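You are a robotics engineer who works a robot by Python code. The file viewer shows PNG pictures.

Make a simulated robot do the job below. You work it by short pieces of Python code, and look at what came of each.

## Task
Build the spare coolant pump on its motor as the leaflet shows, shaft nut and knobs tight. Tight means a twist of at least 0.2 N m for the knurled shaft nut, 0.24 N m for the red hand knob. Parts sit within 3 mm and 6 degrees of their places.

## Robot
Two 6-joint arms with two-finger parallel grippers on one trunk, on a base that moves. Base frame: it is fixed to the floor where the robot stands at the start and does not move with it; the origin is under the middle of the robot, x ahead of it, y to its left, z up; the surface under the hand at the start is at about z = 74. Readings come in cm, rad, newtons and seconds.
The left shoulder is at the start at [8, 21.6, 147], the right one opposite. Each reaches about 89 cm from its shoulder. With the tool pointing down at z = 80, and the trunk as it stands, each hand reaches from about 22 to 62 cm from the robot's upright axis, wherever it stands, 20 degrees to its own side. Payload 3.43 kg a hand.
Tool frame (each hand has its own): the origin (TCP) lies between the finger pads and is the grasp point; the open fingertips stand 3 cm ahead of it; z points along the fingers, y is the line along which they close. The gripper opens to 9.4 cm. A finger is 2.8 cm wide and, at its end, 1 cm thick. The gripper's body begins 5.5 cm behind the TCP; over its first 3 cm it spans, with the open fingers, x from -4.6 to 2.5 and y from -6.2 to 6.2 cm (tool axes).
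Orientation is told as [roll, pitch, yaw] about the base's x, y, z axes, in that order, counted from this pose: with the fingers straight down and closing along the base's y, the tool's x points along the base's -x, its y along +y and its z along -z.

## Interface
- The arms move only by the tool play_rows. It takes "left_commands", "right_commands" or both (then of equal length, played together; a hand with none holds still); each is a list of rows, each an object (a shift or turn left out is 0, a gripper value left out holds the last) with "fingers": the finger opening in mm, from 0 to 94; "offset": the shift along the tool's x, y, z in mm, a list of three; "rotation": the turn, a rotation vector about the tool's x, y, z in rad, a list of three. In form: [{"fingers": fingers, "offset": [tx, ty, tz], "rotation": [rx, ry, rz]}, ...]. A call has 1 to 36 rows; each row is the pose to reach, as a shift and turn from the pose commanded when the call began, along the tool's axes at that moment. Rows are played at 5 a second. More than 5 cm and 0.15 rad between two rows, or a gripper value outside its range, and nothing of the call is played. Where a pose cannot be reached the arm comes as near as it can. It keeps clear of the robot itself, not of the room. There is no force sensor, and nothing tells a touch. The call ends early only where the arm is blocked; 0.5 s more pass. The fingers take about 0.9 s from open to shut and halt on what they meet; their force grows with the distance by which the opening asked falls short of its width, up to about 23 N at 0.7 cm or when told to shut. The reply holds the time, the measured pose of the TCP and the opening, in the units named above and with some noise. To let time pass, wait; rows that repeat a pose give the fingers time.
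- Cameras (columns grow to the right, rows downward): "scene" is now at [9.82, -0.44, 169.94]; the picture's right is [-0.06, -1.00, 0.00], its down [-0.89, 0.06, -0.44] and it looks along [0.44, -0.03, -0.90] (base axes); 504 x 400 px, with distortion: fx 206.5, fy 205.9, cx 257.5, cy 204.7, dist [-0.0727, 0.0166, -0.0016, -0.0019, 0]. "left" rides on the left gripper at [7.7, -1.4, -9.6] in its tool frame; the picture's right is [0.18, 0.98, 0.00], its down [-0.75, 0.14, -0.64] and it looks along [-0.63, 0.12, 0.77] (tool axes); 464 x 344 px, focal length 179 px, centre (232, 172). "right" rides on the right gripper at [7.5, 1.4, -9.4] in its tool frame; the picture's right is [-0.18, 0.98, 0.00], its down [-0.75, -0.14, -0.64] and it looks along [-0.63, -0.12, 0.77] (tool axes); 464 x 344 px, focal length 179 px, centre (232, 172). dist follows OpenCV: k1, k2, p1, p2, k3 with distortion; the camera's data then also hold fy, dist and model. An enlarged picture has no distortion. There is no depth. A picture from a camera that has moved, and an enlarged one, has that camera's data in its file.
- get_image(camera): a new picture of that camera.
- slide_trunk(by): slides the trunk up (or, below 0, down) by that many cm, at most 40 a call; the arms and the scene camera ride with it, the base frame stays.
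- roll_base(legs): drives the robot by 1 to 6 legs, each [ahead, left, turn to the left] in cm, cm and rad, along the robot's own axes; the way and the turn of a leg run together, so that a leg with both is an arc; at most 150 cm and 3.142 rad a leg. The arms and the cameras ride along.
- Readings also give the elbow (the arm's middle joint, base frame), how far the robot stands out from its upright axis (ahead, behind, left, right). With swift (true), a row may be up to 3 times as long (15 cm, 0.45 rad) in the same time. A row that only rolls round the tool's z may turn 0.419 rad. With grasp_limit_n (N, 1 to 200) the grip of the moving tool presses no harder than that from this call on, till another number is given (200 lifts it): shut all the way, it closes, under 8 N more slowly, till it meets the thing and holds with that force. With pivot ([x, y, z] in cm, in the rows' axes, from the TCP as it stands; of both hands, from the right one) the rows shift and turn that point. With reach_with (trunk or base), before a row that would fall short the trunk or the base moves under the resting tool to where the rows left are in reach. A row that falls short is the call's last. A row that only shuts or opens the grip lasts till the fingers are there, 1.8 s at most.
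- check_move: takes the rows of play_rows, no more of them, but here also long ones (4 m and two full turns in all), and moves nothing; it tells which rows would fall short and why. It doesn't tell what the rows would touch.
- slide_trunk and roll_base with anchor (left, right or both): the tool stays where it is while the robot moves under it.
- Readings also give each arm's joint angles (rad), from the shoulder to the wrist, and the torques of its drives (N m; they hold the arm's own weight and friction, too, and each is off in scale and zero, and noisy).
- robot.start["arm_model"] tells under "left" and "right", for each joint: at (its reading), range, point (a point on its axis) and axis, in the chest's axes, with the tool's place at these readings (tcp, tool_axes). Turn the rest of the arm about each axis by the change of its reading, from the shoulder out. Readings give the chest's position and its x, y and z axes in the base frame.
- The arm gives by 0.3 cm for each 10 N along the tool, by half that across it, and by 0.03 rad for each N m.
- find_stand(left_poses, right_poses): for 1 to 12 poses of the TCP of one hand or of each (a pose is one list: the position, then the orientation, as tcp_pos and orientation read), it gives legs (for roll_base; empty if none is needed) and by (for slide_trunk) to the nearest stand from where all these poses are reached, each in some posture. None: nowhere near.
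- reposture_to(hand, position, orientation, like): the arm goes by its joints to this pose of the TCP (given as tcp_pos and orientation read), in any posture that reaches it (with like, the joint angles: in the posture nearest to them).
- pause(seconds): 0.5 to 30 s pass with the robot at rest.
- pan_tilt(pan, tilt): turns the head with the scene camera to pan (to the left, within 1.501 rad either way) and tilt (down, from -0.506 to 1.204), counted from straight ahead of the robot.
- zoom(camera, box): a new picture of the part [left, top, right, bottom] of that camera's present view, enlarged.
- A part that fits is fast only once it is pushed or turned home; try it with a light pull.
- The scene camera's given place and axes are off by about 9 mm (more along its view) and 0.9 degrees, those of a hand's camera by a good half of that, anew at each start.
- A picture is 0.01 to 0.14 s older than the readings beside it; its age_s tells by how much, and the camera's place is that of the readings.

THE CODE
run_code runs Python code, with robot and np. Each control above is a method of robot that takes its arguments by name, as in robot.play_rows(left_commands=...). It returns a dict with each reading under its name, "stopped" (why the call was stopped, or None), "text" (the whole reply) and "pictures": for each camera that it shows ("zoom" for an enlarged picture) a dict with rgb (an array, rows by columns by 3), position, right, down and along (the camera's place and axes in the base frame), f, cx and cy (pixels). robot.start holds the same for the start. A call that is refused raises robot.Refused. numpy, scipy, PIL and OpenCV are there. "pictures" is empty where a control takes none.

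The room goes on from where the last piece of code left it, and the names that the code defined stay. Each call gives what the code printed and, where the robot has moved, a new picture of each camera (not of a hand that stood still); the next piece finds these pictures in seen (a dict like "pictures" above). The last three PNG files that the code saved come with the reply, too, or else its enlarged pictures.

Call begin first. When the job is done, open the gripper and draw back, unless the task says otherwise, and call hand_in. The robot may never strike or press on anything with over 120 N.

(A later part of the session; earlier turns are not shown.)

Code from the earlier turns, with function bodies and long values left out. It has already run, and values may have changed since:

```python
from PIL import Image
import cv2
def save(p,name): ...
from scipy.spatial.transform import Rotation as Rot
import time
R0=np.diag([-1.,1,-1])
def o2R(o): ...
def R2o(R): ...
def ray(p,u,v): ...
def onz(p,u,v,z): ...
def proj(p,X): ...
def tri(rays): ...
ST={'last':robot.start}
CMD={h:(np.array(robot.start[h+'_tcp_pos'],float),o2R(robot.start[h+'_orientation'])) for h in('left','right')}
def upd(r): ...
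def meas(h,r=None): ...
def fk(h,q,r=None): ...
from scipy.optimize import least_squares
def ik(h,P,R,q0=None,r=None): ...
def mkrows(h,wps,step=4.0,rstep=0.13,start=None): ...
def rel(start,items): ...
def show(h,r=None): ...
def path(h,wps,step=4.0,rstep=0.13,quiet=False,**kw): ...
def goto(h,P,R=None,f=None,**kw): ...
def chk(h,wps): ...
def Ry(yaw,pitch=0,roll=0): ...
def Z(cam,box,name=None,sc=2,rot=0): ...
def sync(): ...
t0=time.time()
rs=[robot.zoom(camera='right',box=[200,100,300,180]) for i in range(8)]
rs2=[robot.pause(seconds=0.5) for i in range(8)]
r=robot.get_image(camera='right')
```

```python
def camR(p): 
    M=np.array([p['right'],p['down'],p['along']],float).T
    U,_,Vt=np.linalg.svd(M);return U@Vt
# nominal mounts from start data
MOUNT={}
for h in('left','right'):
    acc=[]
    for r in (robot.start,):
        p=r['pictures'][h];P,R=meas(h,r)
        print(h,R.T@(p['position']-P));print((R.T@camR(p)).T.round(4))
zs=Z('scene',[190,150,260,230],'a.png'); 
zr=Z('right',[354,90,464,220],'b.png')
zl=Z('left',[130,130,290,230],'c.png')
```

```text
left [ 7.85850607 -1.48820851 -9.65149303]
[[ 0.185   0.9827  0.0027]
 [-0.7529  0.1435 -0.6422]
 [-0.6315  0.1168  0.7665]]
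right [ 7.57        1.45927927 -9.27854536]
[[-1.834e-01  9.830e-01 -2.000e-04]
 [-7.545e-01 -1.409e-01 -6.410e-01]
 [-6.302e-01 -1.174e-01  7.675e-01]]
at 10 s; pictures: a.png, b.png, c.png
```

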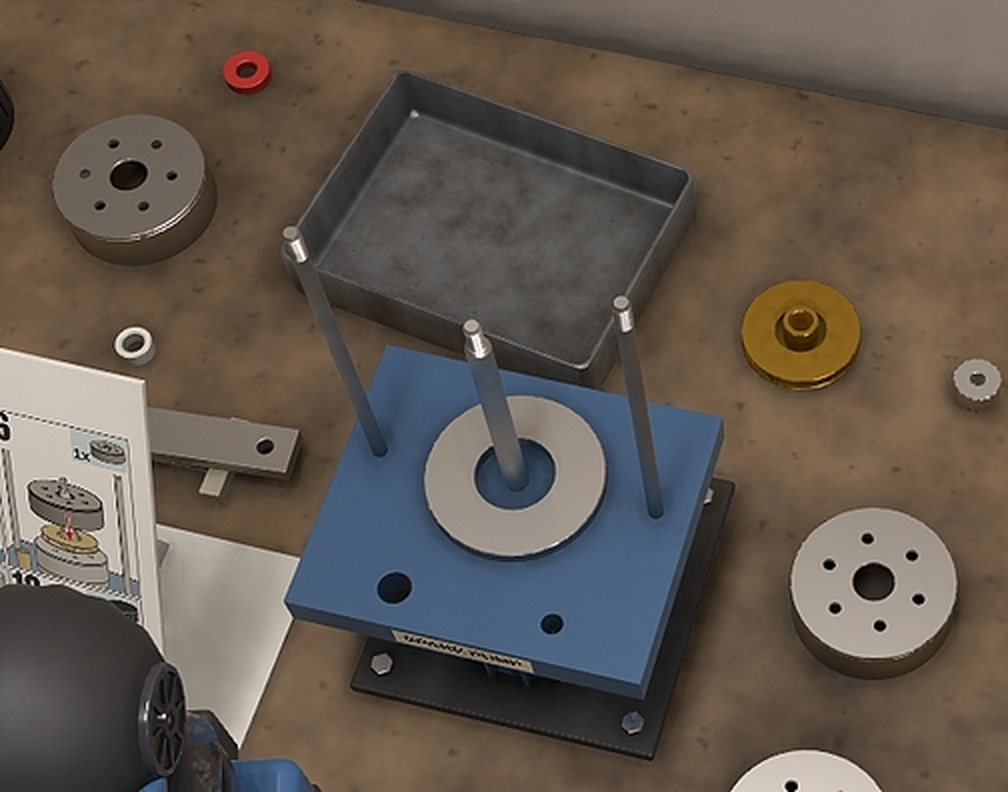

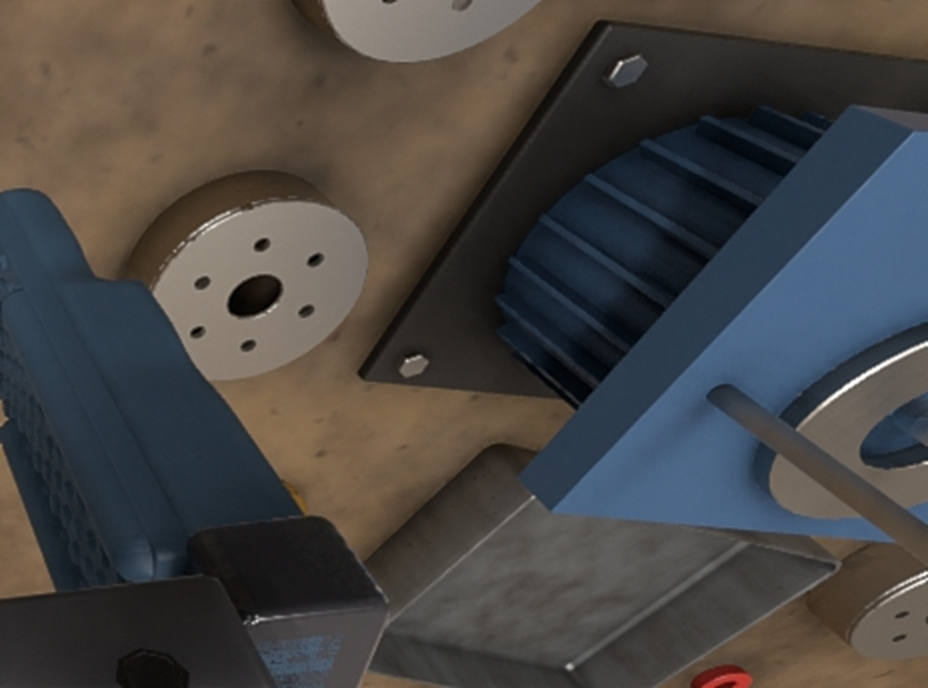

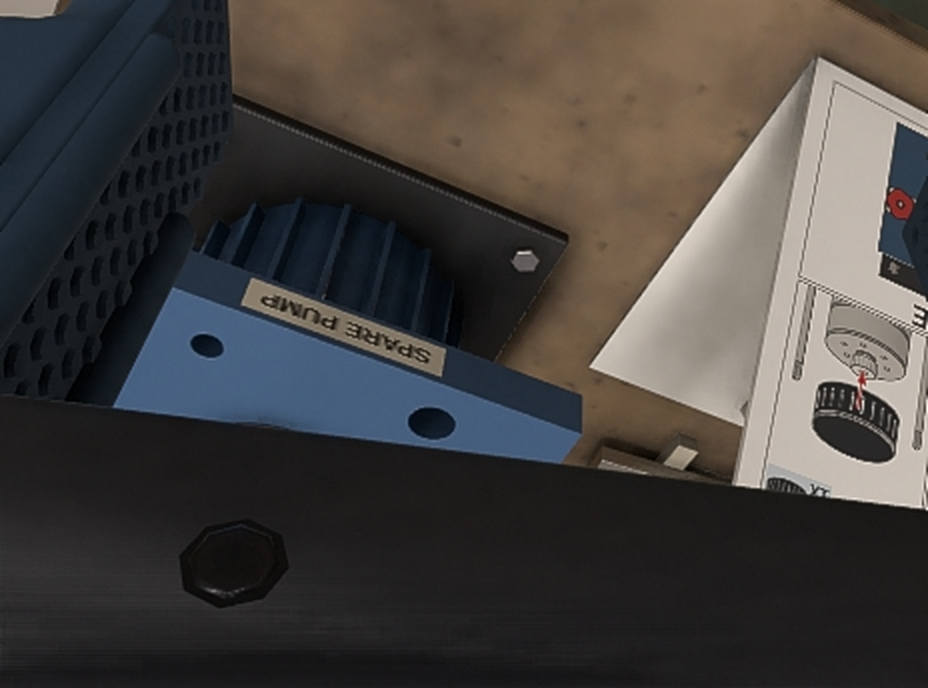

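```python
def rr(p,u,v,sc=2): return ray(p,(u+.5)/sc-.5,(v+.5)/sc-.5)
print('hole big',tri([rr(zs,394,587),rr(zl,432,422)]))
print('hole small',tri([rr(zs,552,624),rr(zl,207,346)]))
print('corner FL',tri([rr(zs,285,601),rr(zl,582,433)]))
print('corner BR',tri([rr(zs,723,419),rr(zr,556,511)]))
print('rod R base',tri([rr(zs,656,513),rr(zr,720,395)]))
print('bolt',tri([rr(zs,381,663),rr(zl,526,261)]))
def top_of(p,base,u,v):
    o,d=rr(p,u,v);return tri([(o,d),(np.array(base,float),np.array([0,0,1.]))])
zp=88.0
for n,b,t in(('rodL',(380,452),(291,233)),('shaft',(516,482),(472,327)),('rodR',(656,513),(621,303))):
    for zp in (87,88,89):
        o,d=rr(zs,*b);B=o+d*(zp-o[2])/d[2];print(n,B.round(2),top_of(zs,B,*t))
```

```text
hole big (array([52.16573333, 17.74301236, 85.26359519]), [0.144, 0.144])
hole small (array([49.38927654,  9.93251701, 85.78072288]), [0.034, 0.034])
corner FL (array([51.88784027, 23.2146266 , 85.04035539]), [0.34, 0.34])
corner BR (array([60.34763431,  1.18644614, 86.03126887]), [0.416, 0.416])
rod R base (array([55.52848794,  4.69257758, 85.81800952]), [0.51, 0.51])
bolt (array([53.67219377, 20.87921511, 72.76664641]), [0.157, 0.157])
rodL [58.6  18.15 87.  ] (array([ 58.60854287,  18.13302422, 105.43419437]), [0.014, 0.014])
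rodL [58.04 17.93 88.  ] (array([ 58.04369455,  17.91808354, 106.22086033]), [0.014, 0.014])
rodL [57.47 17.72 89.  ] (array([ 57.47884624,  17.70314286, 107.00752629]), [0.014, 0.014])
shaft [56.51 11.52 87.  ] (array([ 56.51817196,  11.48937287, 100.94218432]), [0.028, 0.028])
shaft [55.97 11.38 88.  ] (array([ 55.97751495,  11.35131741, 101.78083512]), [0.027, 0.027])
shaft [55.43 11.24 89.  ] (array([ 55.43685795,  11.21326194, 102.61948592]), [0.027, 0.027])
rodR [54.38  4.79 87.  ] (array([ 54.38289693,   4.80053985, 105.42022775]), [0.008, 0.008])
rodR [53.87  4.73 88.  ] (array([ 53.86695089,   4.73989247, 106.20705534]), [0.007, 0.007])
rodR [53.35  4.67 89.  ] (array([ 53.35100486,   4.67924509, 106.99388294]), [0.007, 0.007])
at 10 s; pictures: none, as the robot has not moved
```

```python
MNT={'left':(np.array([7.7,-1.4,-9.6]),None),'right':(np.array([7.5,1.4,-9.4]),None)}
def orth(M):
    U,_,Vt=np.linalg.svd(M);return U@Vt
MNT['right']=(np.array([7.55,1.41,-9.4]),orth(np.array([[-.184,.983,0],[-.7542,-.1409,-.6412],[-.6304,-.118,.7673]]).T))
MNT['left']=(np.array([7.7,-1.4,-9.6]),orth(np.array([[.184,.983,0],[-.7542,.1409,-.6412],[-.6304,.118,.7673]]).T))
F0={'left':179.1,'right':179.1}
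def campose(h,pose=None):
    P,R=pose or CMD[h];t,M=MNT[h];return P+R@t,R@M
def HZ(h,X,half,name=None,sc=2,rot=0):
    """zoom of hand camera h round world point X, half-size in cm"""
    c,M=campose(h);d=M.T@(np.array(X,float)-c)
    u=232+179.1*d[0]/d[2];v=172+179.1*d[1]/d[2];s=max(179.1*half/d[2],29)
    if d[2]<1 or not(5<u<459 and 5<v<339): return None
    w=min(s*464/344,231);s=min(s,171)
    u=np.clip(u,w,464-w);v=np.clip(v,s,344-s)
    p=Z(h,[u-w,v-s,u+w,v+s],name,sc,rot)
    p['raw']={k:p[k] for k in('position','right','down','along')}
    p['h']=h;p['cmd']=(CMD[h][0].copy(),CMD[h][1].copy());p['meas']=meas(h)
    return setcam(p)
def setcam(p,use='cmd'):
    c,M=campose(p['h'],p[use]);p['position']=c;p['right'],p['down'],p['along']=M.T;return p
CH={'A':np.array([54.6,-5.9,76.5]),'B':np.array([51.8,-24.5,76.5]),'C':np.array([41.2,-1.5,76.5])}
def blobs(p,dbg=None):
    g=cv2.GaussianBlur(cv2.cvtColor(p['rgb'],cv2.COLOR_RGB2GRAY),(0,0),0.8).astype(np.float32)
    return g
goto('right',(44,-22,94),R0)
ims=[]
for k in 'ABC':
    p=HZ('right',CH[k],6.0); ims.append(p['rgb'] if p else np.zeros((344,464,3),np.uint8))
Image.fromarray(np.hstack(ims)).save('a.png')
```

```text
right t 11.5 pos [43.88, -21.96, 94.04] ori [-0.001, 0.002, 0.0] w 9.4 q [0.012, 0.007, 0.0, 1.691, -0.002, -1.7, -0.012] tq [0.18, 8.92, -0.86, 6.74, 0.07, 0.19, -0.17] stop None
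at 11 s; pictures: scene, right, a.png
```

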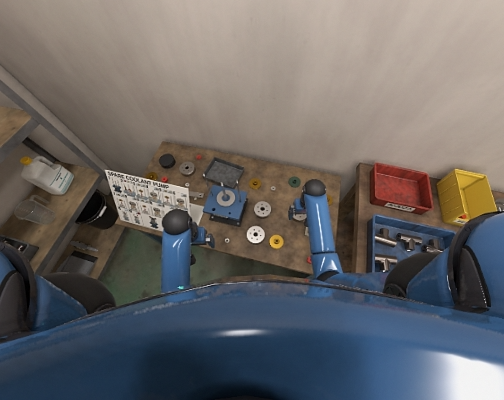

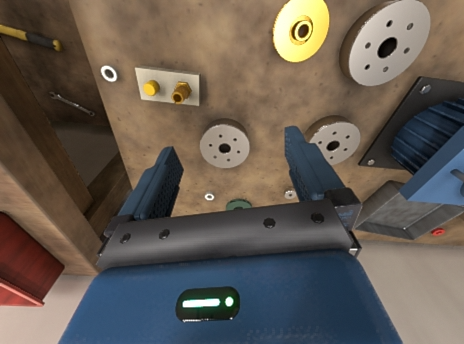

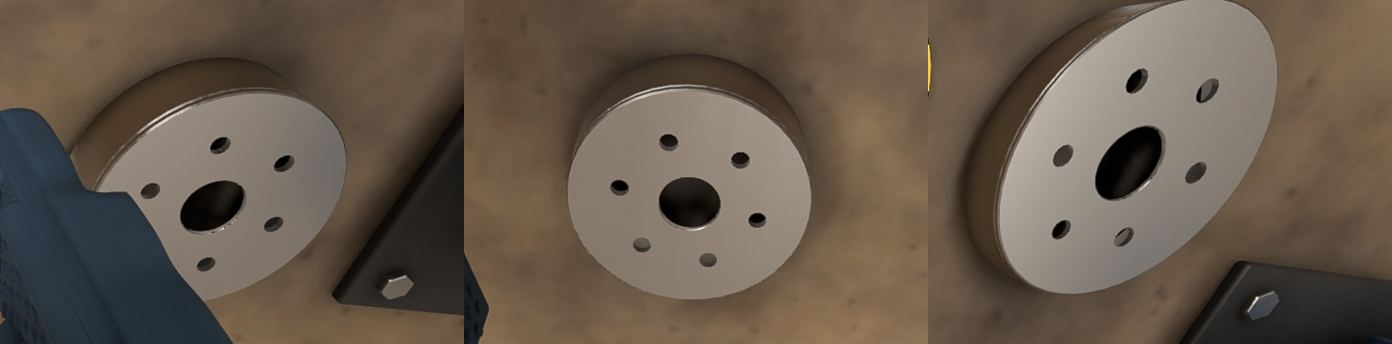

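```python
CAL={'right':[],'left':[]}
def snap(h,targets):
    robot.pause(seconds=0.5)
    d={}
    for k in targets:
        p=HZ(h,CH[k],6.0)
        if p is not None: d[k]=p
    CAL[h].append(d)
snap('right','ABC')
poses=[((50,-24,86),Ry(0)),((48,-18,88),Ry(0.8)),((50,-16,90),Ry(1.5)),((56,-16,92),Ry(2.2)),((50,-20,96),Ry(1.0)),
((46,-14,92),Ry(0)),((48,-16,90),Ry(-0.8)),((50,-18,90),Ry(-1.5)),((56,-18,92),Ry(-2.2)),((48,-22,90),Ry(-0.7)),((46,-20,90),Ry(0,0.4)),((46,-20,92),Ry(0.3,-0.25)),((48,-20,92),Ry(0,0,0.35)),((44,-20,98),Ry(0.5,0,0))]
for P,R in poses: print(P,ik('right',np.array(P),R,q0=[0,0,0,1.7,0,-1.7,0]))
for P,R in poses:
    goto('right',P,R,quiet=True); snap('right','ABC')
    p,Rm=meas('right');print((p-CMD['right'][0]).round(2),Rot.from_matrix(Rm@CMD['right'][1].T).as_rotvec().round(4),list(CAL['right'][-1]))
def sheet(ps,name,cols=6,s=0.5):
    ims=[cv2.resize(p if isinstance(p,np.ndarray) else p['rgb'],None,fx=s,fy=s,interpolation=cv2.INTER_AREA if s<1 else cv2.INTER_CUBIC) for p in ps]
    H=max(i.shape[0] for i in ims);W=max(i.shape[1] for i in ims)
    ims=[np.pad(i,((0,H-i.shape[0]),(0,W-i.shape[1]),(0,0))) for i in ims]
    cols=min(cols,len(ims))
    while len(ims)%cols: ims.append(np.zeros_like(ims[0]))
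    Image.fromarray(np.vstack([np.hstack(ims[i:i+cols]) for i in range(0,len(ims),cols)])).save(name)
sheet([p for d in CAL['right'] for p in d.values()],'a.png')
```

```text
(50, -24, 86) (array([ 0.06 ,  0.216,  0.   ,  1.176,  0.   , -1.392, -0.06 ]), 0.0)
(48, -18, 88) (array([-0.087,  0.14 ,  0.   ,  1.34 ,  0.   , -1.481, -0.713]), 0.0)
(50, -16, 90) (array([-0.13 ,  0.196,  0.   ,  1.331,  0.   , -1.527, -1.37 ]), 0.0)
(56, -16, 92) (array([-0.114,  0.375,  0.   ,  1.138,  0.   , -1.513, -2.086]), 0.0)
(50, -20, 96) (array([-0.036,  0.175,  0.   ,  1.547,  0.   , -1.722, -0.964]), 0.0)
(46, -14, 92) (array([-0.195,  0.084,  0.   ,  1.537,  0.   , -1.621,  0.195]), 0.0)
(48, -16, 90) (array([-0.137,  0.137,  0.   ,  1.408,  0.   , -1.545,  0.937]), 0.0)
(50, -18, 90) (array([-0.083,  0.189,  0.   ,  1.34 ,  0.   , -1.529,  1.583]), 0.0)
(56, -18, 92) (array([-0.073,  0.368,  0.   ,  1.147,  0.   , -1.516,  2.273]), 0.0)
(48, -22, 90) (array([ 0.013,  0.126,  0.   ,  1.422,  0.   , -1.548,  0.687]), 0.0)
(46, -20, 90) (array([-0.032,  0.323,  0.   ,  1.099,  0.013, -1.822,  0.033]), 0.0)
(46, -20, 92) (array([ 0.   , -0.071,  0.   ,  1.69 ,  0.075, -1.381, -0.306]), 0.0)
(48, -20, 92) (array([ 0.138,  0.134,  0.   ,  1.435,  0.347, -1.617, -0.13 ]), 0.0)
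(44, -20, 98) (array([-0.042,  0.015,  0.   ,  1.806,  0.   , -1.821, -0.459]), 0.0)
[-0.01  0.03  0.04] [ 0.002  0.002 -0.002] ['A', 'B']
[ 0.06  0.06 -0.11] [ 0.0022 -0.0063  0.002 ] ['A', 'B', 'C']
[-0.03  0.09  0.02] [-0.002   0.0001  0.002 ] ['A', 'B', 'C']
[ 0.06 -0.09  0.19] [-0.0032  0.0026  0.003 ] ['A', 'B', 'C']
[-0.04 -0.07  0.11] [-0.0013 -0.0039 -0.003 ] ['A', 'B', 'C']
[-0.12  0.05 -0.06] [-0.004  0.    -0.001] ['A', 'B', 'C']
[ 0.03 -0.03 -0.07] [-0.0001 -0.0042 -0.002 ] ['A', 'B']
[ 0.12 -0.01  0.04] [ 0.0029  0.0012 -0.002 ] ['B']
[ 0.08 -0.12 -0.12] [ 0.004  -0.0029  0.    ] ['A', 'B', 'C']
[ 0.01  0.02 -0.07] [ 0.0031 -0.0026 -0.    ] ['A', 'B']
[-0.07  0.06  0.06] [-0.0028 -0.      0.0022] ['A', 'B', 'C']
[ 0.01 -0.04  0.12] [ 0.0015 -0.0016 -0.0018] ['A', 'B', 'C']
[ 0.03 -0.08  0.07] [-0.    -0.001 -0.005] ['A', 'B', 'C']
[-0.13  0.08  0.06] [-0.0059  0.0025  0.    ] ['A', 'B', 'C']
at 43 s; pictures: scene, right, a.png
```

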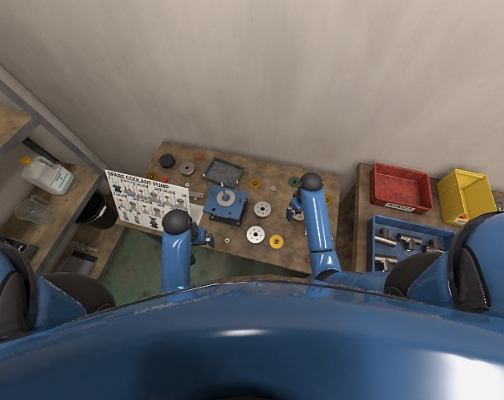

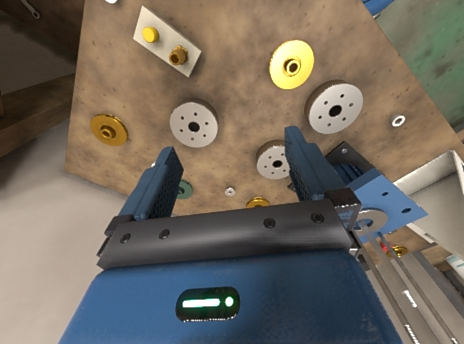

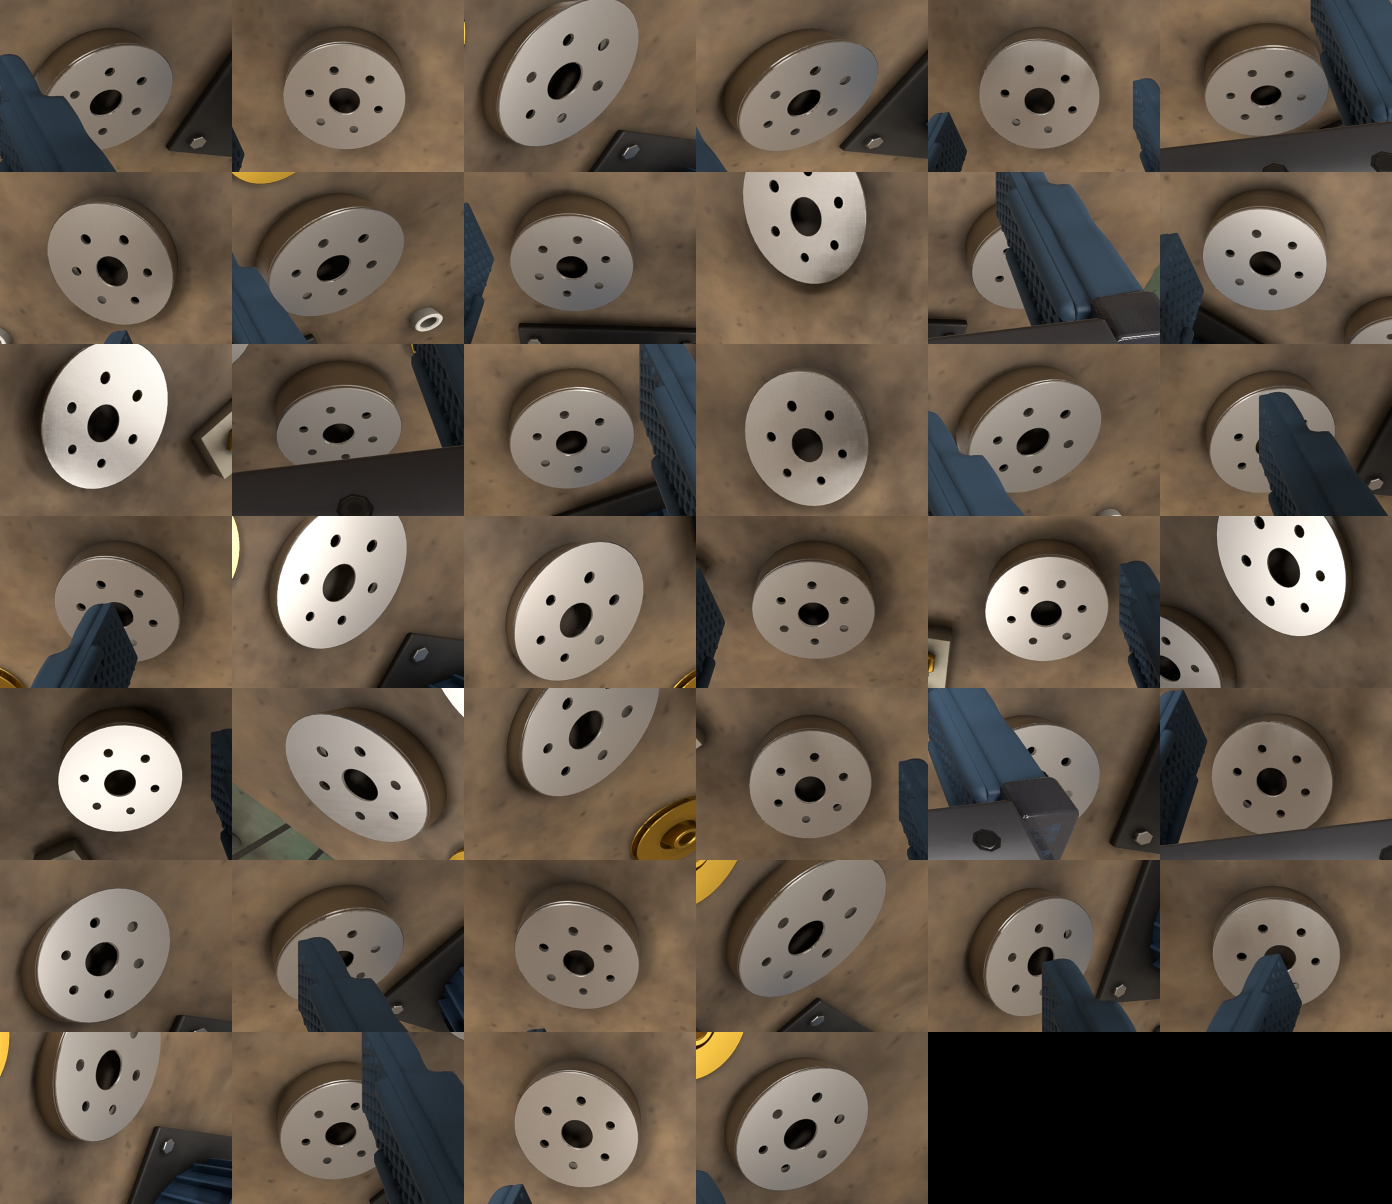

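```python
def rawcam(p):
    r=p.get('raw',p);return np.array(r['position'],float),orth(np.array([r['right'],r['down'],r['along']],float).T)
def rectify(p,X,half,res=0.025):
    n=int(half/res);g=np.arange(-n,n+1)*res
    # rows: x decreasing; cols: y decreasing  (as seen from the robot)
    xx,yy=np.meshgrid(X[0]-g,X[1]-g,indexing='ij')
    P=np.stack([xx,yy,np.full_like(xx,X[2])],-1)-p['position']
    z=P@p['along'];u=p['cx']+p['f']*(P@p['right'])/z;v=p['cy']+p['f']*(P@p['down'])/z
    return cv2.remap(p['rgb'],(u-PO).astype(np.float32),(v-PO).astype(np.float32),cv2.INTER_CUBIC)
PO=0.5   # pixel-centre convention: cx measured from the picture's edge
def useraw(p):
    c,M=rawcam(p);p['position']=c;p['right'],p['down'],p['along']=M.T
allp=[(i,k,p) for i,d in enumerate(CAL['right']) for k,p in d.items()]
for i,k,p in allp: useraw(p)
for d in CAL['right']:
    p=list(d.values())[0];c,M=rawcam(p);P,R=p['cmd'];P2,R2=p['meas']
    print((R.T@(c-P)).round(2),(R2.T@(c-P2)).round(2),Rot.from_matrix(MNT['right'][1].T@R.T@M).as_rotvec().round(4),Rot.from_matrix(MNT['right'][1].T@R2.T@M).as_rotvec().round(4))
sheet([rectify(p,CH[k],5.0,0.05) for i,k,p in allp],'a.png',cols=8,s=0.9)
```

```text
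[ 7.55  1.5  -9.49] [ 7.45  1.45 -9.44] [-0.0016 -0.0004 -0.0006] [-0.0034  0.0006  0.0002]
[ 7.52  1.35 -9.42] [ 7.53  1.32 -9.36] [-0.0002 -0.0008 -0.001 ] [-0.0026 -0.0008 -0.0035]
[ 7.52  1.53 -9.29] [ 7.55  1.52 -9.45] [-0.0059  0.0001  0.0005] [0.0005 0.0003 0.0032]
[ 7.39  1.46 -9.49] [ 7.5   1.44 -9.46] [ 0.0019 -0.0034  0.0007] [-0.0001 -0.0044  0.0024]
[ 7.43  1.48 -9.51] [ 7.33  1.53 -9.31] [0.0005 0.0024 0.003 ] [-0.0013 -0.0024  0.0029]
[ 7.39  1.38 -9.45] [ 7.3   1.32 -9.35] [-0.0036 -0.0018 -0.0027] [-0.0019  0.003  -0.0026]
[ 7.45  1.47 -9.41] [ 7.33  1.37 -9.48] [-0.0025 -0.0013 -0.0036] [-0.0018  0.0024 -0.0018]
[ 7.53  1.39 -9.48] [ 7.55  1.4  -9.57] [0.0009 0.0016 0.0022] [ 0.0033  0.0002 -0.0015]
[ 7.49  1.45 -9.43] [ 7.54  1.31 -9.37] [ 0.0022 -0.0003 -0.0009] [-0.0005  0.0022 -0.0014]
[ 7.38  1.23 -9.43] [ 7.48  1.1  -9.51] [0.0053 0.002  0.0006] [0.0004 0.0027 0.0012]
[ 7.46  1.44 -9.32] [ 7.46  1.46 -9.38] [-0.0021  0.0004  0.0046] [-0.0028 -0.0026  0.002 ]
[ 7.49  1.47 -9.48] [ 7.4   1.38 -9.46] [-0.0028 -0.0028 -0.0005] [-0.0021 -0.0008  0.0024]
[ 7.38  1.43 -9.54] [ 7.39  1.46 -9.44] [-0.0013 -0.0005  0.0028] [0.0006 0.0001 0.0008]
[ 7.66  1.43 -9.63] [ 7.67  1.45 -9.56] [-0.0038 -0.0007  0.0012] [-0.0012  0.0018 -0.0024]
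[ 7.51  1.49 -9.39] [ 7.48  1.33 -9.3 ] [ 0.0034 -0.003   0.0003] [-0.0008  0.0007  0.0034]
at 43 s; pictures: a.png
```

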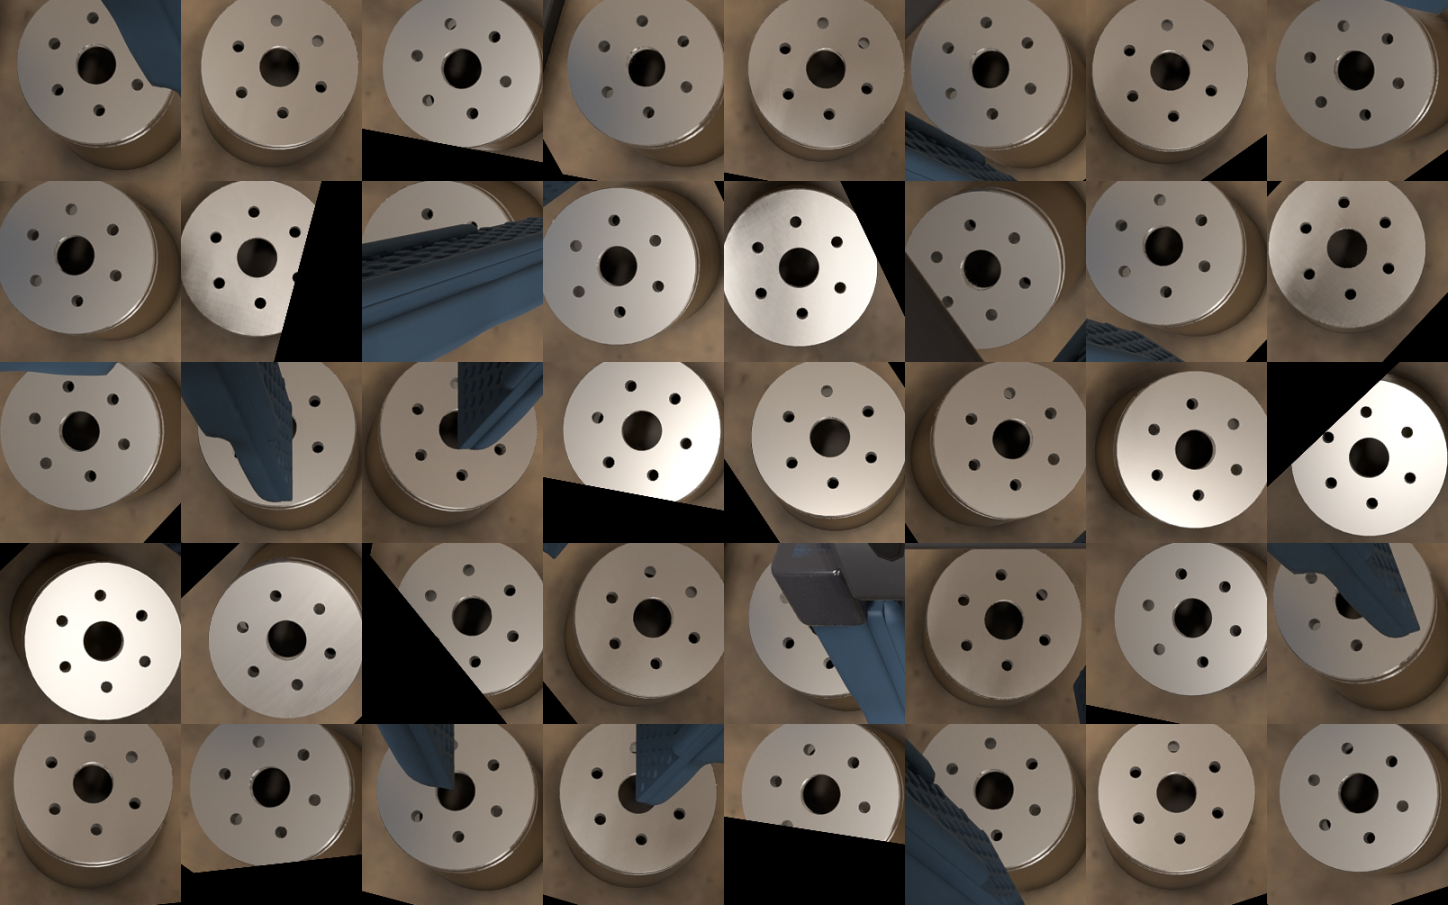

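```python
def holes(p,X,half=5.0,res=0.025):
    im=rectify(p,X,half,res);g=cv2.GaussianBlur(cv2.cvtColor(im,cv2.COLOR_RGB2GRAY),(0,0),1.0).astype(np.float32)
    bg=cv2.morphologyEx(g,cv2.MORPH_CLOSE,cv2.getStructuringElement(cv2.MORPH_ELLIPSE,(41,41)))
    m=((g<bg*0.86)&(bg>70)).astype(np.uint8)
    cs,_=cv2.findContours(m,cv2.RETR_EXTERNAL,cv2.CHAIN_APPROX_NONE);n=int(half/res);out=[]
    for c in cs:
        hl=cv2.convexHull(c);a=cv2.contourArea(hl)*res**2
        if not 0.2<a<0.45: continue
        (cx,cy),r=cv2.minEnclosingCircle(hl)
        if a/(np.pi*(r*res)**2)<0.8: continue
        M=cv2.moments(hl);cx,cy=M['m10']/M['m00'],M['m01']/M['m00']
        out.append([X[0]-(cy-n)*res,X[1]-(cx-n)*res,X[2]])
    return np.array(out)
def hexfit(H):
    best=None
    for i in range(len(H)):
      for j in range(i):
        for k in range(j):
            A=H[[i,j,k],:2];M=2*(A[1:]-A[0]);b=(A[1:]**2).sum(1)-(A[0]**2).sum()
            if abs(np.linalg.det(M))<1e-3: continue
            c=np.linalg.solve(M,b);r=np.linalg.norm(A[0]-c)
            if not 2.2<r<2.8: continue
            ok=np.abs(np.linalg.norm(H[:,:2]-c,axis=1)-r)<0.12
            if best is None or ok.sum()>best[2].sum(): best=(c,r,ok)
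    return best
ANG={}
def getobs(h):
    obs=[]
    for i,d in enumerate(CAL[h]):
        for k,p in d.items():
            useraw(p);H=holes(p,CH[k])
            if len(H)<4: continue
            b=hexfit(H)
            if b is None or b[2].sum()<4: continue
            c,r,ok=b;H=H[ok];a=np.arctan2(H[:,1]-c[1],H[:,0]-c[0])
            if k not in ANG: ANG[k]=np.angle(np.exp(6j*a).mean())/6
            for X,ai in zip(H,a):
                j=int(np.round((ai-ANG[k])/(np.pi/3)))%6
                uv=proj(p,X);obs.append((i,k,j,(uv[0]-p['cx'])/p['f'],(uv[1]-p['cy'])/p['f']))
    return obs
def calib(h,obs,mode,sp=0.07,sr=0.002,keys='ABC',free=True):
    n=len(CAL[h]);I=np.array([o[0] for o in obs]);K=np.array([keys.index(o[1]) for o in obs]);J=np.array([o[2] for o in obs]);xy=np.array([o[3:] for o in obs])
    t0,M0=MNT0[h];base=[]
    for d in CAL[h]:
        p=list(d.values())[0];c,M=rawcam(p)
        raw=(c-M@M0.T@t0,M@M0.T)
        if mode=='raw':base.append(raw)
        elif mode=='cmd':base.append(p['cmd'])
        elif mode=='meas':base.append(p['meas'])
        else:
            L=[raw,p['cmd'],p['meas']];base.append((np.mean([l[0] for l in L],0),orth(sum(l[1] for l in L))))
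    BP=np.array([b[0] for b in base]);BR=np.array([b[1] for b in base]);nk=len(keys)
    def un(x): return x[:3],x[3:6],x[6],x[7],x[8],x[9:9+3*nk].reshape(nk,3),x[9+3*nk:].reshape(-1,6)
    def f(x,full=False):
        dt,dr,z,r,fs,C,D=un(x)
        if not free: D=np.zeros((n,6))
        P=BP+D[:,:3];R=Rot.from_rotvec(D[:,3:]).as_matrix()@BR
        c=P+R@(t0+dt);M=R@(M0@Rot.from_rotvec(dr).as_matrix())
        a=C[K,2]+J*np.pi/3;X=np.c_[C[K,0]+r*np.cos(a),C[K,1]+r*np.sin(a),np.full(len(a),z)]
        d=np.einsum('nji,nj->ni',M[I],X-c[I]);e=(d[:,:2]/d[:,2:]*(1+fs)-xy)
        if full: return e,D,d
        return np.r_[e.ravel()/0.0006,(D[:,:3]/sp).ravel(),(D[:,3:]/sr).ravel(),fs/0.002]
    x0=np.r_[np.zeros(6),76.5,2.5,0,np.array([[CH[k][0],CH[k][1],ANG[k]] for k in keys]).ravel(),np.zeros(6*n if free else 0)]
    s=least_squares(f,x0,loss='soft_l1' if not free else 'linear');dt,dr,z,r,fs,C,D=un(s.x);e,D,d=f(s.x,True)
    sd=np.sqrt(np.diag(np.linalg.pinv(s.jac.T@s.jac)))
    print(mode,'dt',dt.round(3),'dr',dr.round(4),'z',round(z,3),'r',round(r,3),'fs',round(fs,4),'rms',e.std().round(5),'Dpos',D[:,:3].std(0).round(3),'Drot',D[:,3:].std(0).round(4),'\n   sd',sd[:8].round(4),C[:,:2].round(2).tolist())
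    return t0+dt,M0@Rot.from_rotvec(dr).as_matrix(),z,C,D
MNT0={'right':(np.array([7.48,1.42,-9.44]),MNT['right'][1].copy()),'left':(np.array([7.7,-1.4,-9.6]),MNT['left'][1].copy())}
obsR=getobs('right');print(len(obsR))
for m in('raw','cmd','meas','avg'):
    res=calib('right',obsR,m,free=False);res=calib('right',obsR,m)
```

```text
204
raw dt [ 1.082  0.376 -1.049] dr [ 0.0019  0.0004 -0.0044] z 76.994 r 2.603 fs -0.0011 rms 0.00222 Dpos [0. 0. 0.] Drot [0. 0. 0.] 
   sd [0.0292 0.0142 0.0251 0.0007 0.0004 0.0006 0.02   0.0032] [[55.11, -5.69], [52.25, -24.78], [41.27, -1.4]]
raw dt [ 0.994  0.44  -0.961] dr [ 0.0039 -0.0026 -0.0031] z 76.971 r 2.593 fs 0.0001 rms 0.00011 Dpos [0.049 0.045 0.046] Drot [0.0007 0.0006 0.0005] 
   sd [0.0525 0.0444 0.1398 0.0009 0.0022 0.0027 0.1435 0.0103] [[55.14, -5.74], [52.21, -24.74], [41.33, -1.44]]
cmd dt [ 0.889  0.47  -0.992] dr [ 0.0054 -0.005  -0.0034] z 76.996 r 2.594 fs -0.0032 rms 0.00255 Dpos [0. 0. 0.] Drot [0. 0. 0.] 
   sd [0.0185 0.0136 0.0177 0.0006 0.0004 0.0004 0.0141 0.0024] [[55.15, -5.77], [52.22, -24.79], [41.33, -1.48]]
cmd dt [ 0.975  0.456 -1.009] dr [ 0.0032 -0.0043 -0.001 ] z 77.024 r 2.592 fs -0.0001 rms 0.00014 Dpos [0.043 0.036 0.055] Drot [0.0014 0.0016 0.0013] 
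   sd [0.0526 0.0444 0.1396 0.0009 0.0022 0.0027 0.1432 0.0103] [[55.19, -5.77], [52.22, -24.77], [41.39, -1.44]]
meas dt [ 1.118  0.546 -1.247] dr [ 0.0008 -0.0084  0.0011] z 77.045 r 2.62 fs 0.0002 rms 0.00266 Dpos [0. 0. 0.] Drot [0. 0. 0.] 
   sd [0.027  0.0143 0.0246 0.0006 0.0004 0.0005 0.0212 0.0032] [[55.32, -5.7], [52.24, -24.87], [41.38, -1.29]]
meas dt [ 1.046  0.416 -1.125] dr [ 0.0029 -0.0044  0.0002] z 76.948 r 2.613 fs 0.0003 rms 0.00013 Dpos [0.055 0.042 0.046] Drot [0.0008 0.001  0.0021] 
   sd [0.0526 0.0445 0.1396 0.0009 0.0022 0.0026 0.143  0.0103] [[55.27, -5.72], [52.25, -24.86], [41.37, -1.33]]
avg dt [ 1.019  0.452 -1.075] dr [ 0.0029 -0.0038 -0.0027] z 77.003 r 2.605 fs -0.0013 rms 0.00127 Dpos [0. 0. 0.] Drot [0. 0. 0.] 
   sd [0.0125 0.01   0.0159 0.0004 0.0003 0.0004 0.0127 0.0023] [[55.19, -5.72], [52.24, -24.8], [41.31, -1.4]]
avg dt [ 1.005  0.437 -1.031] dr [ 0.0033 -0.0037 -0.0013] z 76.981 r 2.599 fs 0.0001 rms 0.00012 Dpos [0.029 0.024 0.025] Drot [0.0007 0.0007 0.0009] 
   sd [0.0526 0.0444 0.1397 0.0009 0.0022 0.0027 0.1432 0.0103] [[55.2, -5.74], [52.22, -24.79], [41.36, -1.4]]
at 43 s; pictures: none, as the robot has not moved
```

```python
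t,M,z,C,D=calib('right',obsR,'avg');MNT['right']=(t,M)
for k,c in zip('ABC',C): CH[k]=np.array([c[0],c[1],z])
def settle(s=0.5): return upd(robot.pause(seconds=s))
def avgpose(h,p=None):
    L=[CMD[h],meas(h)]
    if p is not None:
        c,M=rawcam(p);t0,M0=MNT0[h];L.append((c-M@M0.T@t0,M@M0.T))
    return np.mean([l[0] for l in L],0),orth(sum(l[1] for l in L))
def HB(h,box,name=None,sc=2,rot=0):
    p=Z(h,box,name,sc,rot)
    p['raw']={k:p[k] for k in('position','right','down','along')}
    p['h']=h;p['cmd']=(CMD[h][0].copy(),CMD[h][1].copy());p['meas']=meas(h);p['avg']=avgpose(h,p)
    return setcam(p,'avg')
def HZ(h,X,half,name=None,sc=2,rot=0):
    c,M=campose(h);d=M.T@(np.array(X,float)-c)
    u=232+179.1*d[0]/d[2];v=172+179.1*d[1]/d[2];s=max(179.1*half/d[2],29)
    if d[2]<1 or not(5<u<459 and 5<v<339): return None
    s=min(s,171);w=min(s*464/344,231)
    u=np.clip(u,w,464-w);v=np.clip(v,s,344-s)
    return HB(h,[u-w,v-s,u+w,v+s],name,sc,rot)
def grip(h,w,lim=None,n=1):
    kw={} if lim is None else {'grasp_limit_n':lim}
    r=upd(robot.play_rows(**{h+'_commands':[{'fingers':float(w)}]*n},**kw));print(h,'width',r[h+'_gripper_width'],r['stopped']);return r[h+'_gripper_width']
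def T2W(p,x): P,R=p['avg'];return P+R@np.array(x,float)
def projs(p,X):
    d=np.atleast_2d(X)-p['position'];z=d@p['along'];return np.c_[p['cx']+p['f']*(d@p['right'])/z,p['cy']+p['f']*(d@p['down'])/z]
def circ(c,r,n=72,R=None):
    a=np.linspace(0,2*np.pi,n+1);P=np.c_[r*np.cos(a),r*np.sin(a),0*a]
    return np.array(c,float)+(P if R is None else P@R.T)
def draw(p,curves=(),sc=2,rot=0,name=None,cols=[(0,255,0),(255,0,255),(0,255,255),(255,255,0)]):
    im=cv2.resize(p['rgb'],None,fx=sc,fy=sc,interpolation=cv2.INTER_CUBIC)
    for i,c in enumerate(curves):
        uv=projs(p,c)*sc-.5
        if len(uv)==1: cv2.drawMarker(im,tuple(int(round(x)) for x in uv[0]),cols[i%len(cols)],cv2.MARKER_CROSS,12,1)
        else: cv2.polylines(im,[np.round(uv*16).astype(np.int32)],False,cols[i%len(cols)],1,cv2.LINE_AA,4)
    im=np.ascontiguousarray(np.rot90(im,rot))
    if name: Image.fromarray(im).save(name)
    return im
def rr(p,u,v,sc=2): return ray(p,(u+.5)/sc,(v+.5)/sc)
FI=[];ims=[]
for w in(94,50,10,0):
    grip('right',w);settle();wd=ST['last']['right_gripper_width']
    p=HB('right',[150,95,320,221]);FI.append((wd,p));cv=[]
    for s in(1,-1):
        y=s*wd/2
        cv.append(np.array([T2W(p,x) for x in[(1.4,y,-2),(1.4,y,3),(-1.4,y,3),(-1.4,y,-2)]]))
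        cv.append(np.array([T2W(p,x) for x in[(0,y,3),(0,y+s,3)]]))
    ims.append(draw(p,cv,1.5))
sheet(ims,'a.png',2,1)
grip('right',94)
```

```text
avg dt [ 1.005  0.437 -1.031] dr [ 0.0033 -0.0037 -0.0013] z 76.981 r 2.599 fs 0.0001 rms 0.00012 Dpos [0.029 0.024 0.025] Drot [0.0007 0.0007 0.0009] 
   sd [0.0526 0.0444 0.1397 0.0009 0.0022 0.0027 0.1432 0.0103] [[55.2, -5.74], [52.22, -24.79], [41.36, -1.4]]
right width 9.4 None
right width 4.96 None
right width 0.95 None
right width 0.0 None
right width 9.34 None
at 49 s; pictures: scene, a.png
```

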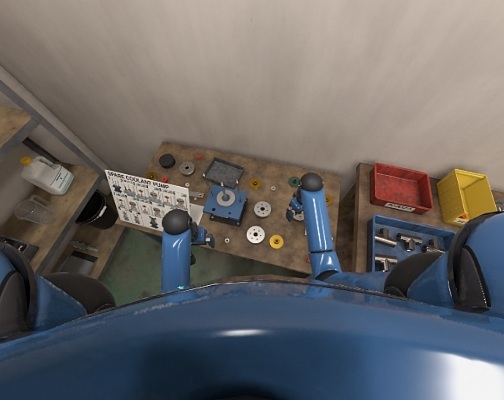

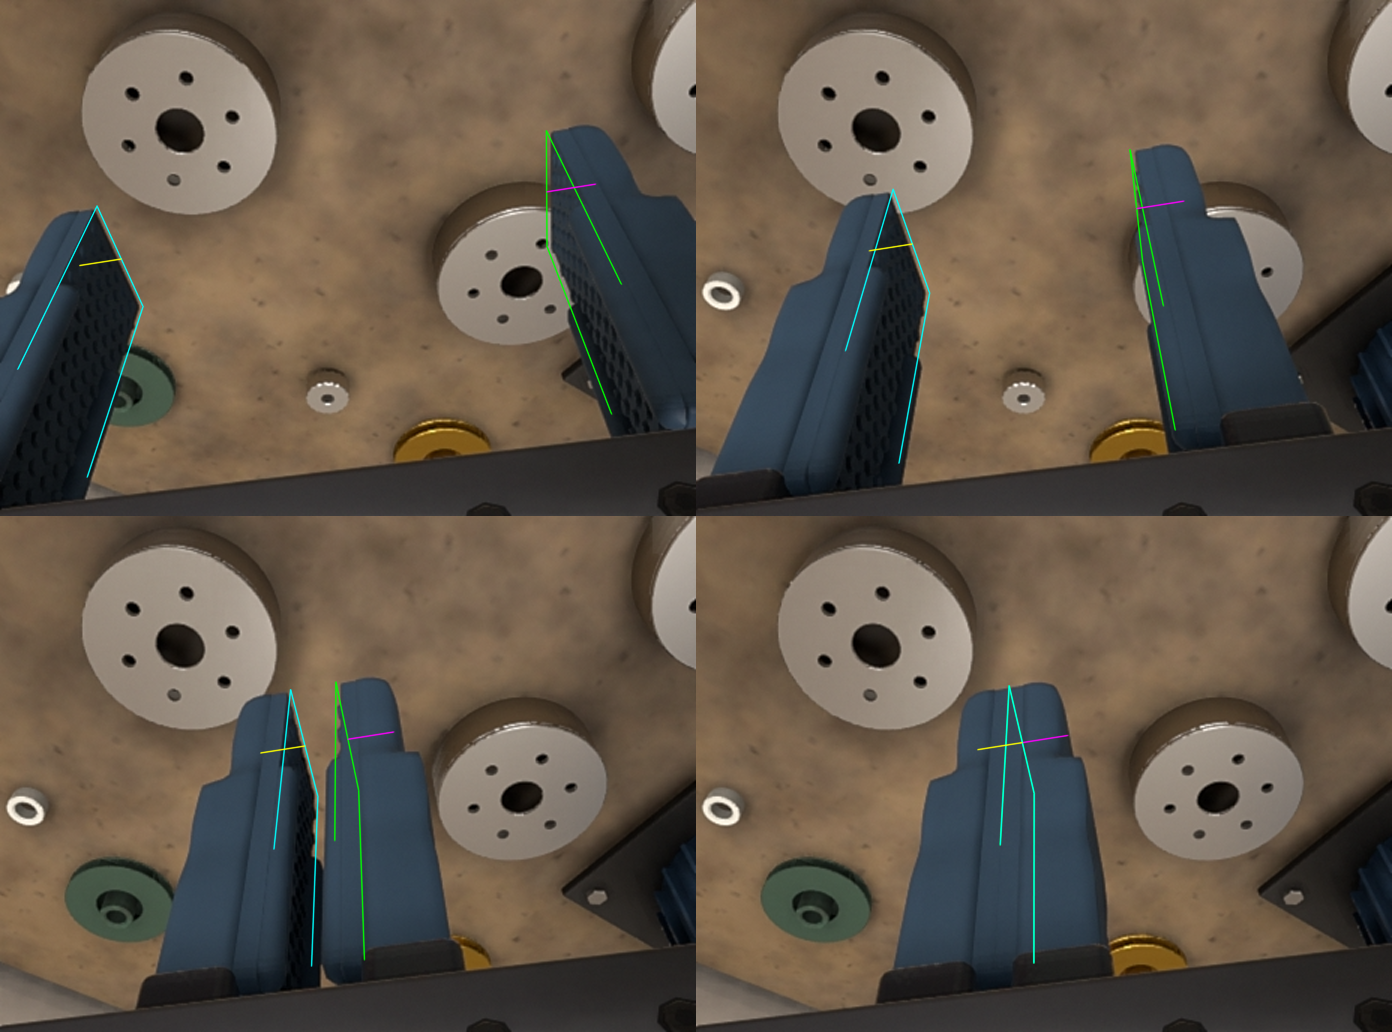

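```python
goto('right',(30,-38,102),R0)
def snap(h,targets):
    settle()
    d={}
    for k in targets:
        p=HZ(h,CH[k],6.5)
        if p is not None: d[k]=p
    CAL[h].append(d)
poses=[((36,-4,96),Ry(-0.3)),((38,-6,88),Ry(0)),((40,-12,88),Ry(0.6)),((46,-14,90),Ry(1.3)),((48,-16,92),Ry(1.9)),((46,-14,96),Ry(0.8)),
((46,-12,90),Ry(0)),((46,-14,88),Ry(-0.8)),((48,-16,90),Ry(-1.5)),((50,-14,92),Ry(-2.3)),((44,-12,92),Ry(-0.7)),((42,-12,90),Ry(0,0.35)),((42,-12,92),Ry(0.3,-0.3)),((42,-14,92),Ry(0,0,0.35)),((42,-10,92),Ry(0,0,-0.35)),((38,-10,98),Ry(0,0,0))]
for P,R in poses: print(P,ik('left',np.array(P),R,q0=[-.7,0.3,0,1.4,0,-1.7,0.7]))
```

```text
right t 50.8 pos [29.65, -37.9, 102.09] ori [0.006, -0.004, 0.002] w 9.34 q [0.651, -0.201, 0.0, 2.154, 0.009, -1.953, -0.649] tq [-0.37, 5.77, -0.8, 6.66, 0.01, 0.08, -0.08] stop None
(36, -4, 96) (array([-0.737,  0.064,  0.   ,  1.685,  0.   , -1.749,  0.437]), 0.0)
(38, -6, 88) (array([-0.741,  0.162,  0.   ,  1.312,  0.   , -1.474,  0.741]), 0.0)
(40, -12, 88) (array([-0.807,  0.344,  0.   ,  1.055,  0.   , -1.399,  1.407]), 0.0)
(46, -14, 90) (array([-0.751,  0.546,  0.   ,  0.793,  0.   , -1.339,  2.05 ]), 0.0)
(48, -16, 92) (array([-0.752,  0.656,  0.   ,  0.664,  0.   , -1.32 ,  2.652]), 0.0)
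(46, -14, 96) (array([-0.75 ,  0.489,  0.   ,  1.082,  0.   , -1.571,  1.55 ]), 0.0)
(46, -12, 90) (array([-0.722,  0.487,  0.   ,  0.894,  0.   , -1.381,  0.721]), 0.0)
(46, -14, 88) (array([-0.75 ,  0.59 ,  0.   ,  0.647,  0.   , -1.237, -0.05 ]), 0.0)
(48, -16, 90) (array([-0.752,  0.723,  0.   ,  0.468,  0.   , -1.191, -0.748]), 0.0)
(50, -14, 92) (array([-0.701,  0.666,  0.   ,  0.645,  0.   , -1.311, -1.599]), 0.0)
(44, -12, 92) (array([-0.748,  0.41 ,  0.   ,  1.082,  0.   , -1.492,  0.048]), 0.0)
(42, -12, 90) (array([-0.684,  0.628,  0.   ,  0.605,  0.219, -1.51 ,  0.64 ]), 0.0)
(42, -12, 92) (array([-0.895,  0.282,  0.   ,  1.245, -0.281, -1.42 ,  1.222]), 0.0)
(42, -14, 92) (array([-0.895,  0.663,  0.   ,  0.608, -0.216, -1.549,  0.93 ]), 0.0)
(42, -10, 92) (array([-0.623,  0.183,  0.   ,  1.371,  0.29 , -1.354,  0.589]), 0.0)
(38, -10, 98) (array([-0.809,  0.225,  0.   ,  1.543,  0.   , -1.767,  0.808]), 0.0)
at 51 s; pictures: scene, right
```

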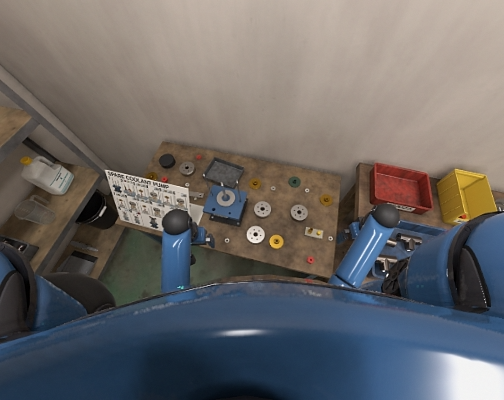

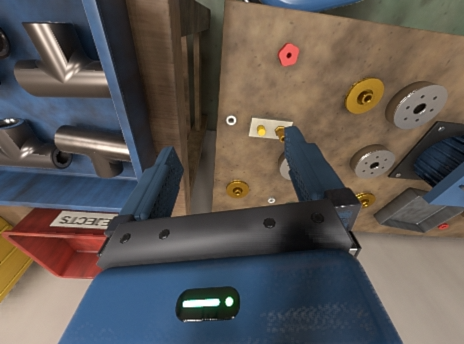

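```python
SC0=Z('scene',[240,160,345,275])
goto('left',(32,4,100),R0,quiet=True)
for P,R in poses:
    goto('left',P,R,quiet=True); snap('left','ABC')
acc=[]
for d in CAL['left']:
    p=list(d.values())[0];c,M=rawcam(p);P,R=p['cmd'];P2,R2=p['meas']
    acc.append(np.r_[R.T@(c-P),R2.T@(c-P2),Rot.from_matrix(MNT0['left'][1].T@R.T@M).as_rotvec(),Rot.from_matrix(MNT0['left'][1].T@R2.T@M).as_rotvec()])
acc=np.array(acc);print(acc.mean(0).round(4),acc.std(0).round(4))
MNT0['left']=(acc[:,3:6].mean(0),MNT0['left'][1]@Rot.from_rotvec(acc[:,9:].mean(0)).as_matrix())
obsL=getobs('left');print(len(obsL))
for m in('raw','cmd','meas','avg'):
    res=calib('left',obsL,m)
```

```text
[ 7.8606e+00 -1.4011e+00 -9.6671e+00  7.7699e+00 -1.4502e+00 -9.5527e+00
 -1.2000e-03 -7.0000e-04 -1.1000e-03 -9.0000e-04 -3.0000e-04 -3.0000e-04] [0.1988 0.2025 0.1186 0.1272 0.1256 0.1079 0.0027 0.002  0.0021 0.0017
 0.0012 0.001 ]
178
raw dt [-1.008  0.179  0.238] dr [ 0.0044 -0.0065  0.0015] z 77.018 r 2.596 fs 0.0002 rms 0.00012 Dpos [0.052 0.053 0.046] Drot [0.0005 0.0006 0.0005] 
   sd [0.0504 0.0456 0.1228 0.001  0.0022 0.0025 0.1226 0.0098] [[55.04, -5.86], [52.02, -24.87], [41.24, -1.48]]
cmd dt [-1.031  0.215  0.086] dr [ 0.0047 -0.0059  0.0005] z 76.785 r 2.624 fs 0.0003 rms 0.00014 Dpos [0.04  0.075 0.08 ] Drot [0.0014 0.0015 0.0012] 
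   sd [0.0506 0.0458 0.1227 0.001  0.0022 0.0025 0.1226 0.0098] [[55.47, -5.76], [52.41, -24.98], [41.52, -1.35]]
meas dt [-1.133  0.158  0.024] dr [ 0.0053 -0.0034 -0.0023] z 77.213 r 2.596 fs 0.0003 rms 0.00012 Dpos [0.041 0.051 0.059] Drot [0.0007 0.0007 0.0006] 
   sd [0.0504 0.0455 0.1224 0.001  0.0022 0.0025 0.1222 0.0098] [[55.19, -5.77], [52.26, -24.79], [41.37, -1.46]]
avg dt [-1.057  0.184  0.116] dr [ 0.0048 -0.0053 -0.0001] z 77.007 r 2.605 fs 0.0003 rms 0.00011 Dpos [0.032 0.035 0.037] Drot [0.0006 0.0004 0.0005] 
   sd [0.0505 0.0456 0.1226 0.001  0.0022 0.0025 0.1225 0.0098] [[55.23, -5.8], [52.23, -24.88], [41.37, -1.43]]
at 88 s; pictures: scene, left, 213_zoom.png, 214_zoom.png, 215_zoom.png
```

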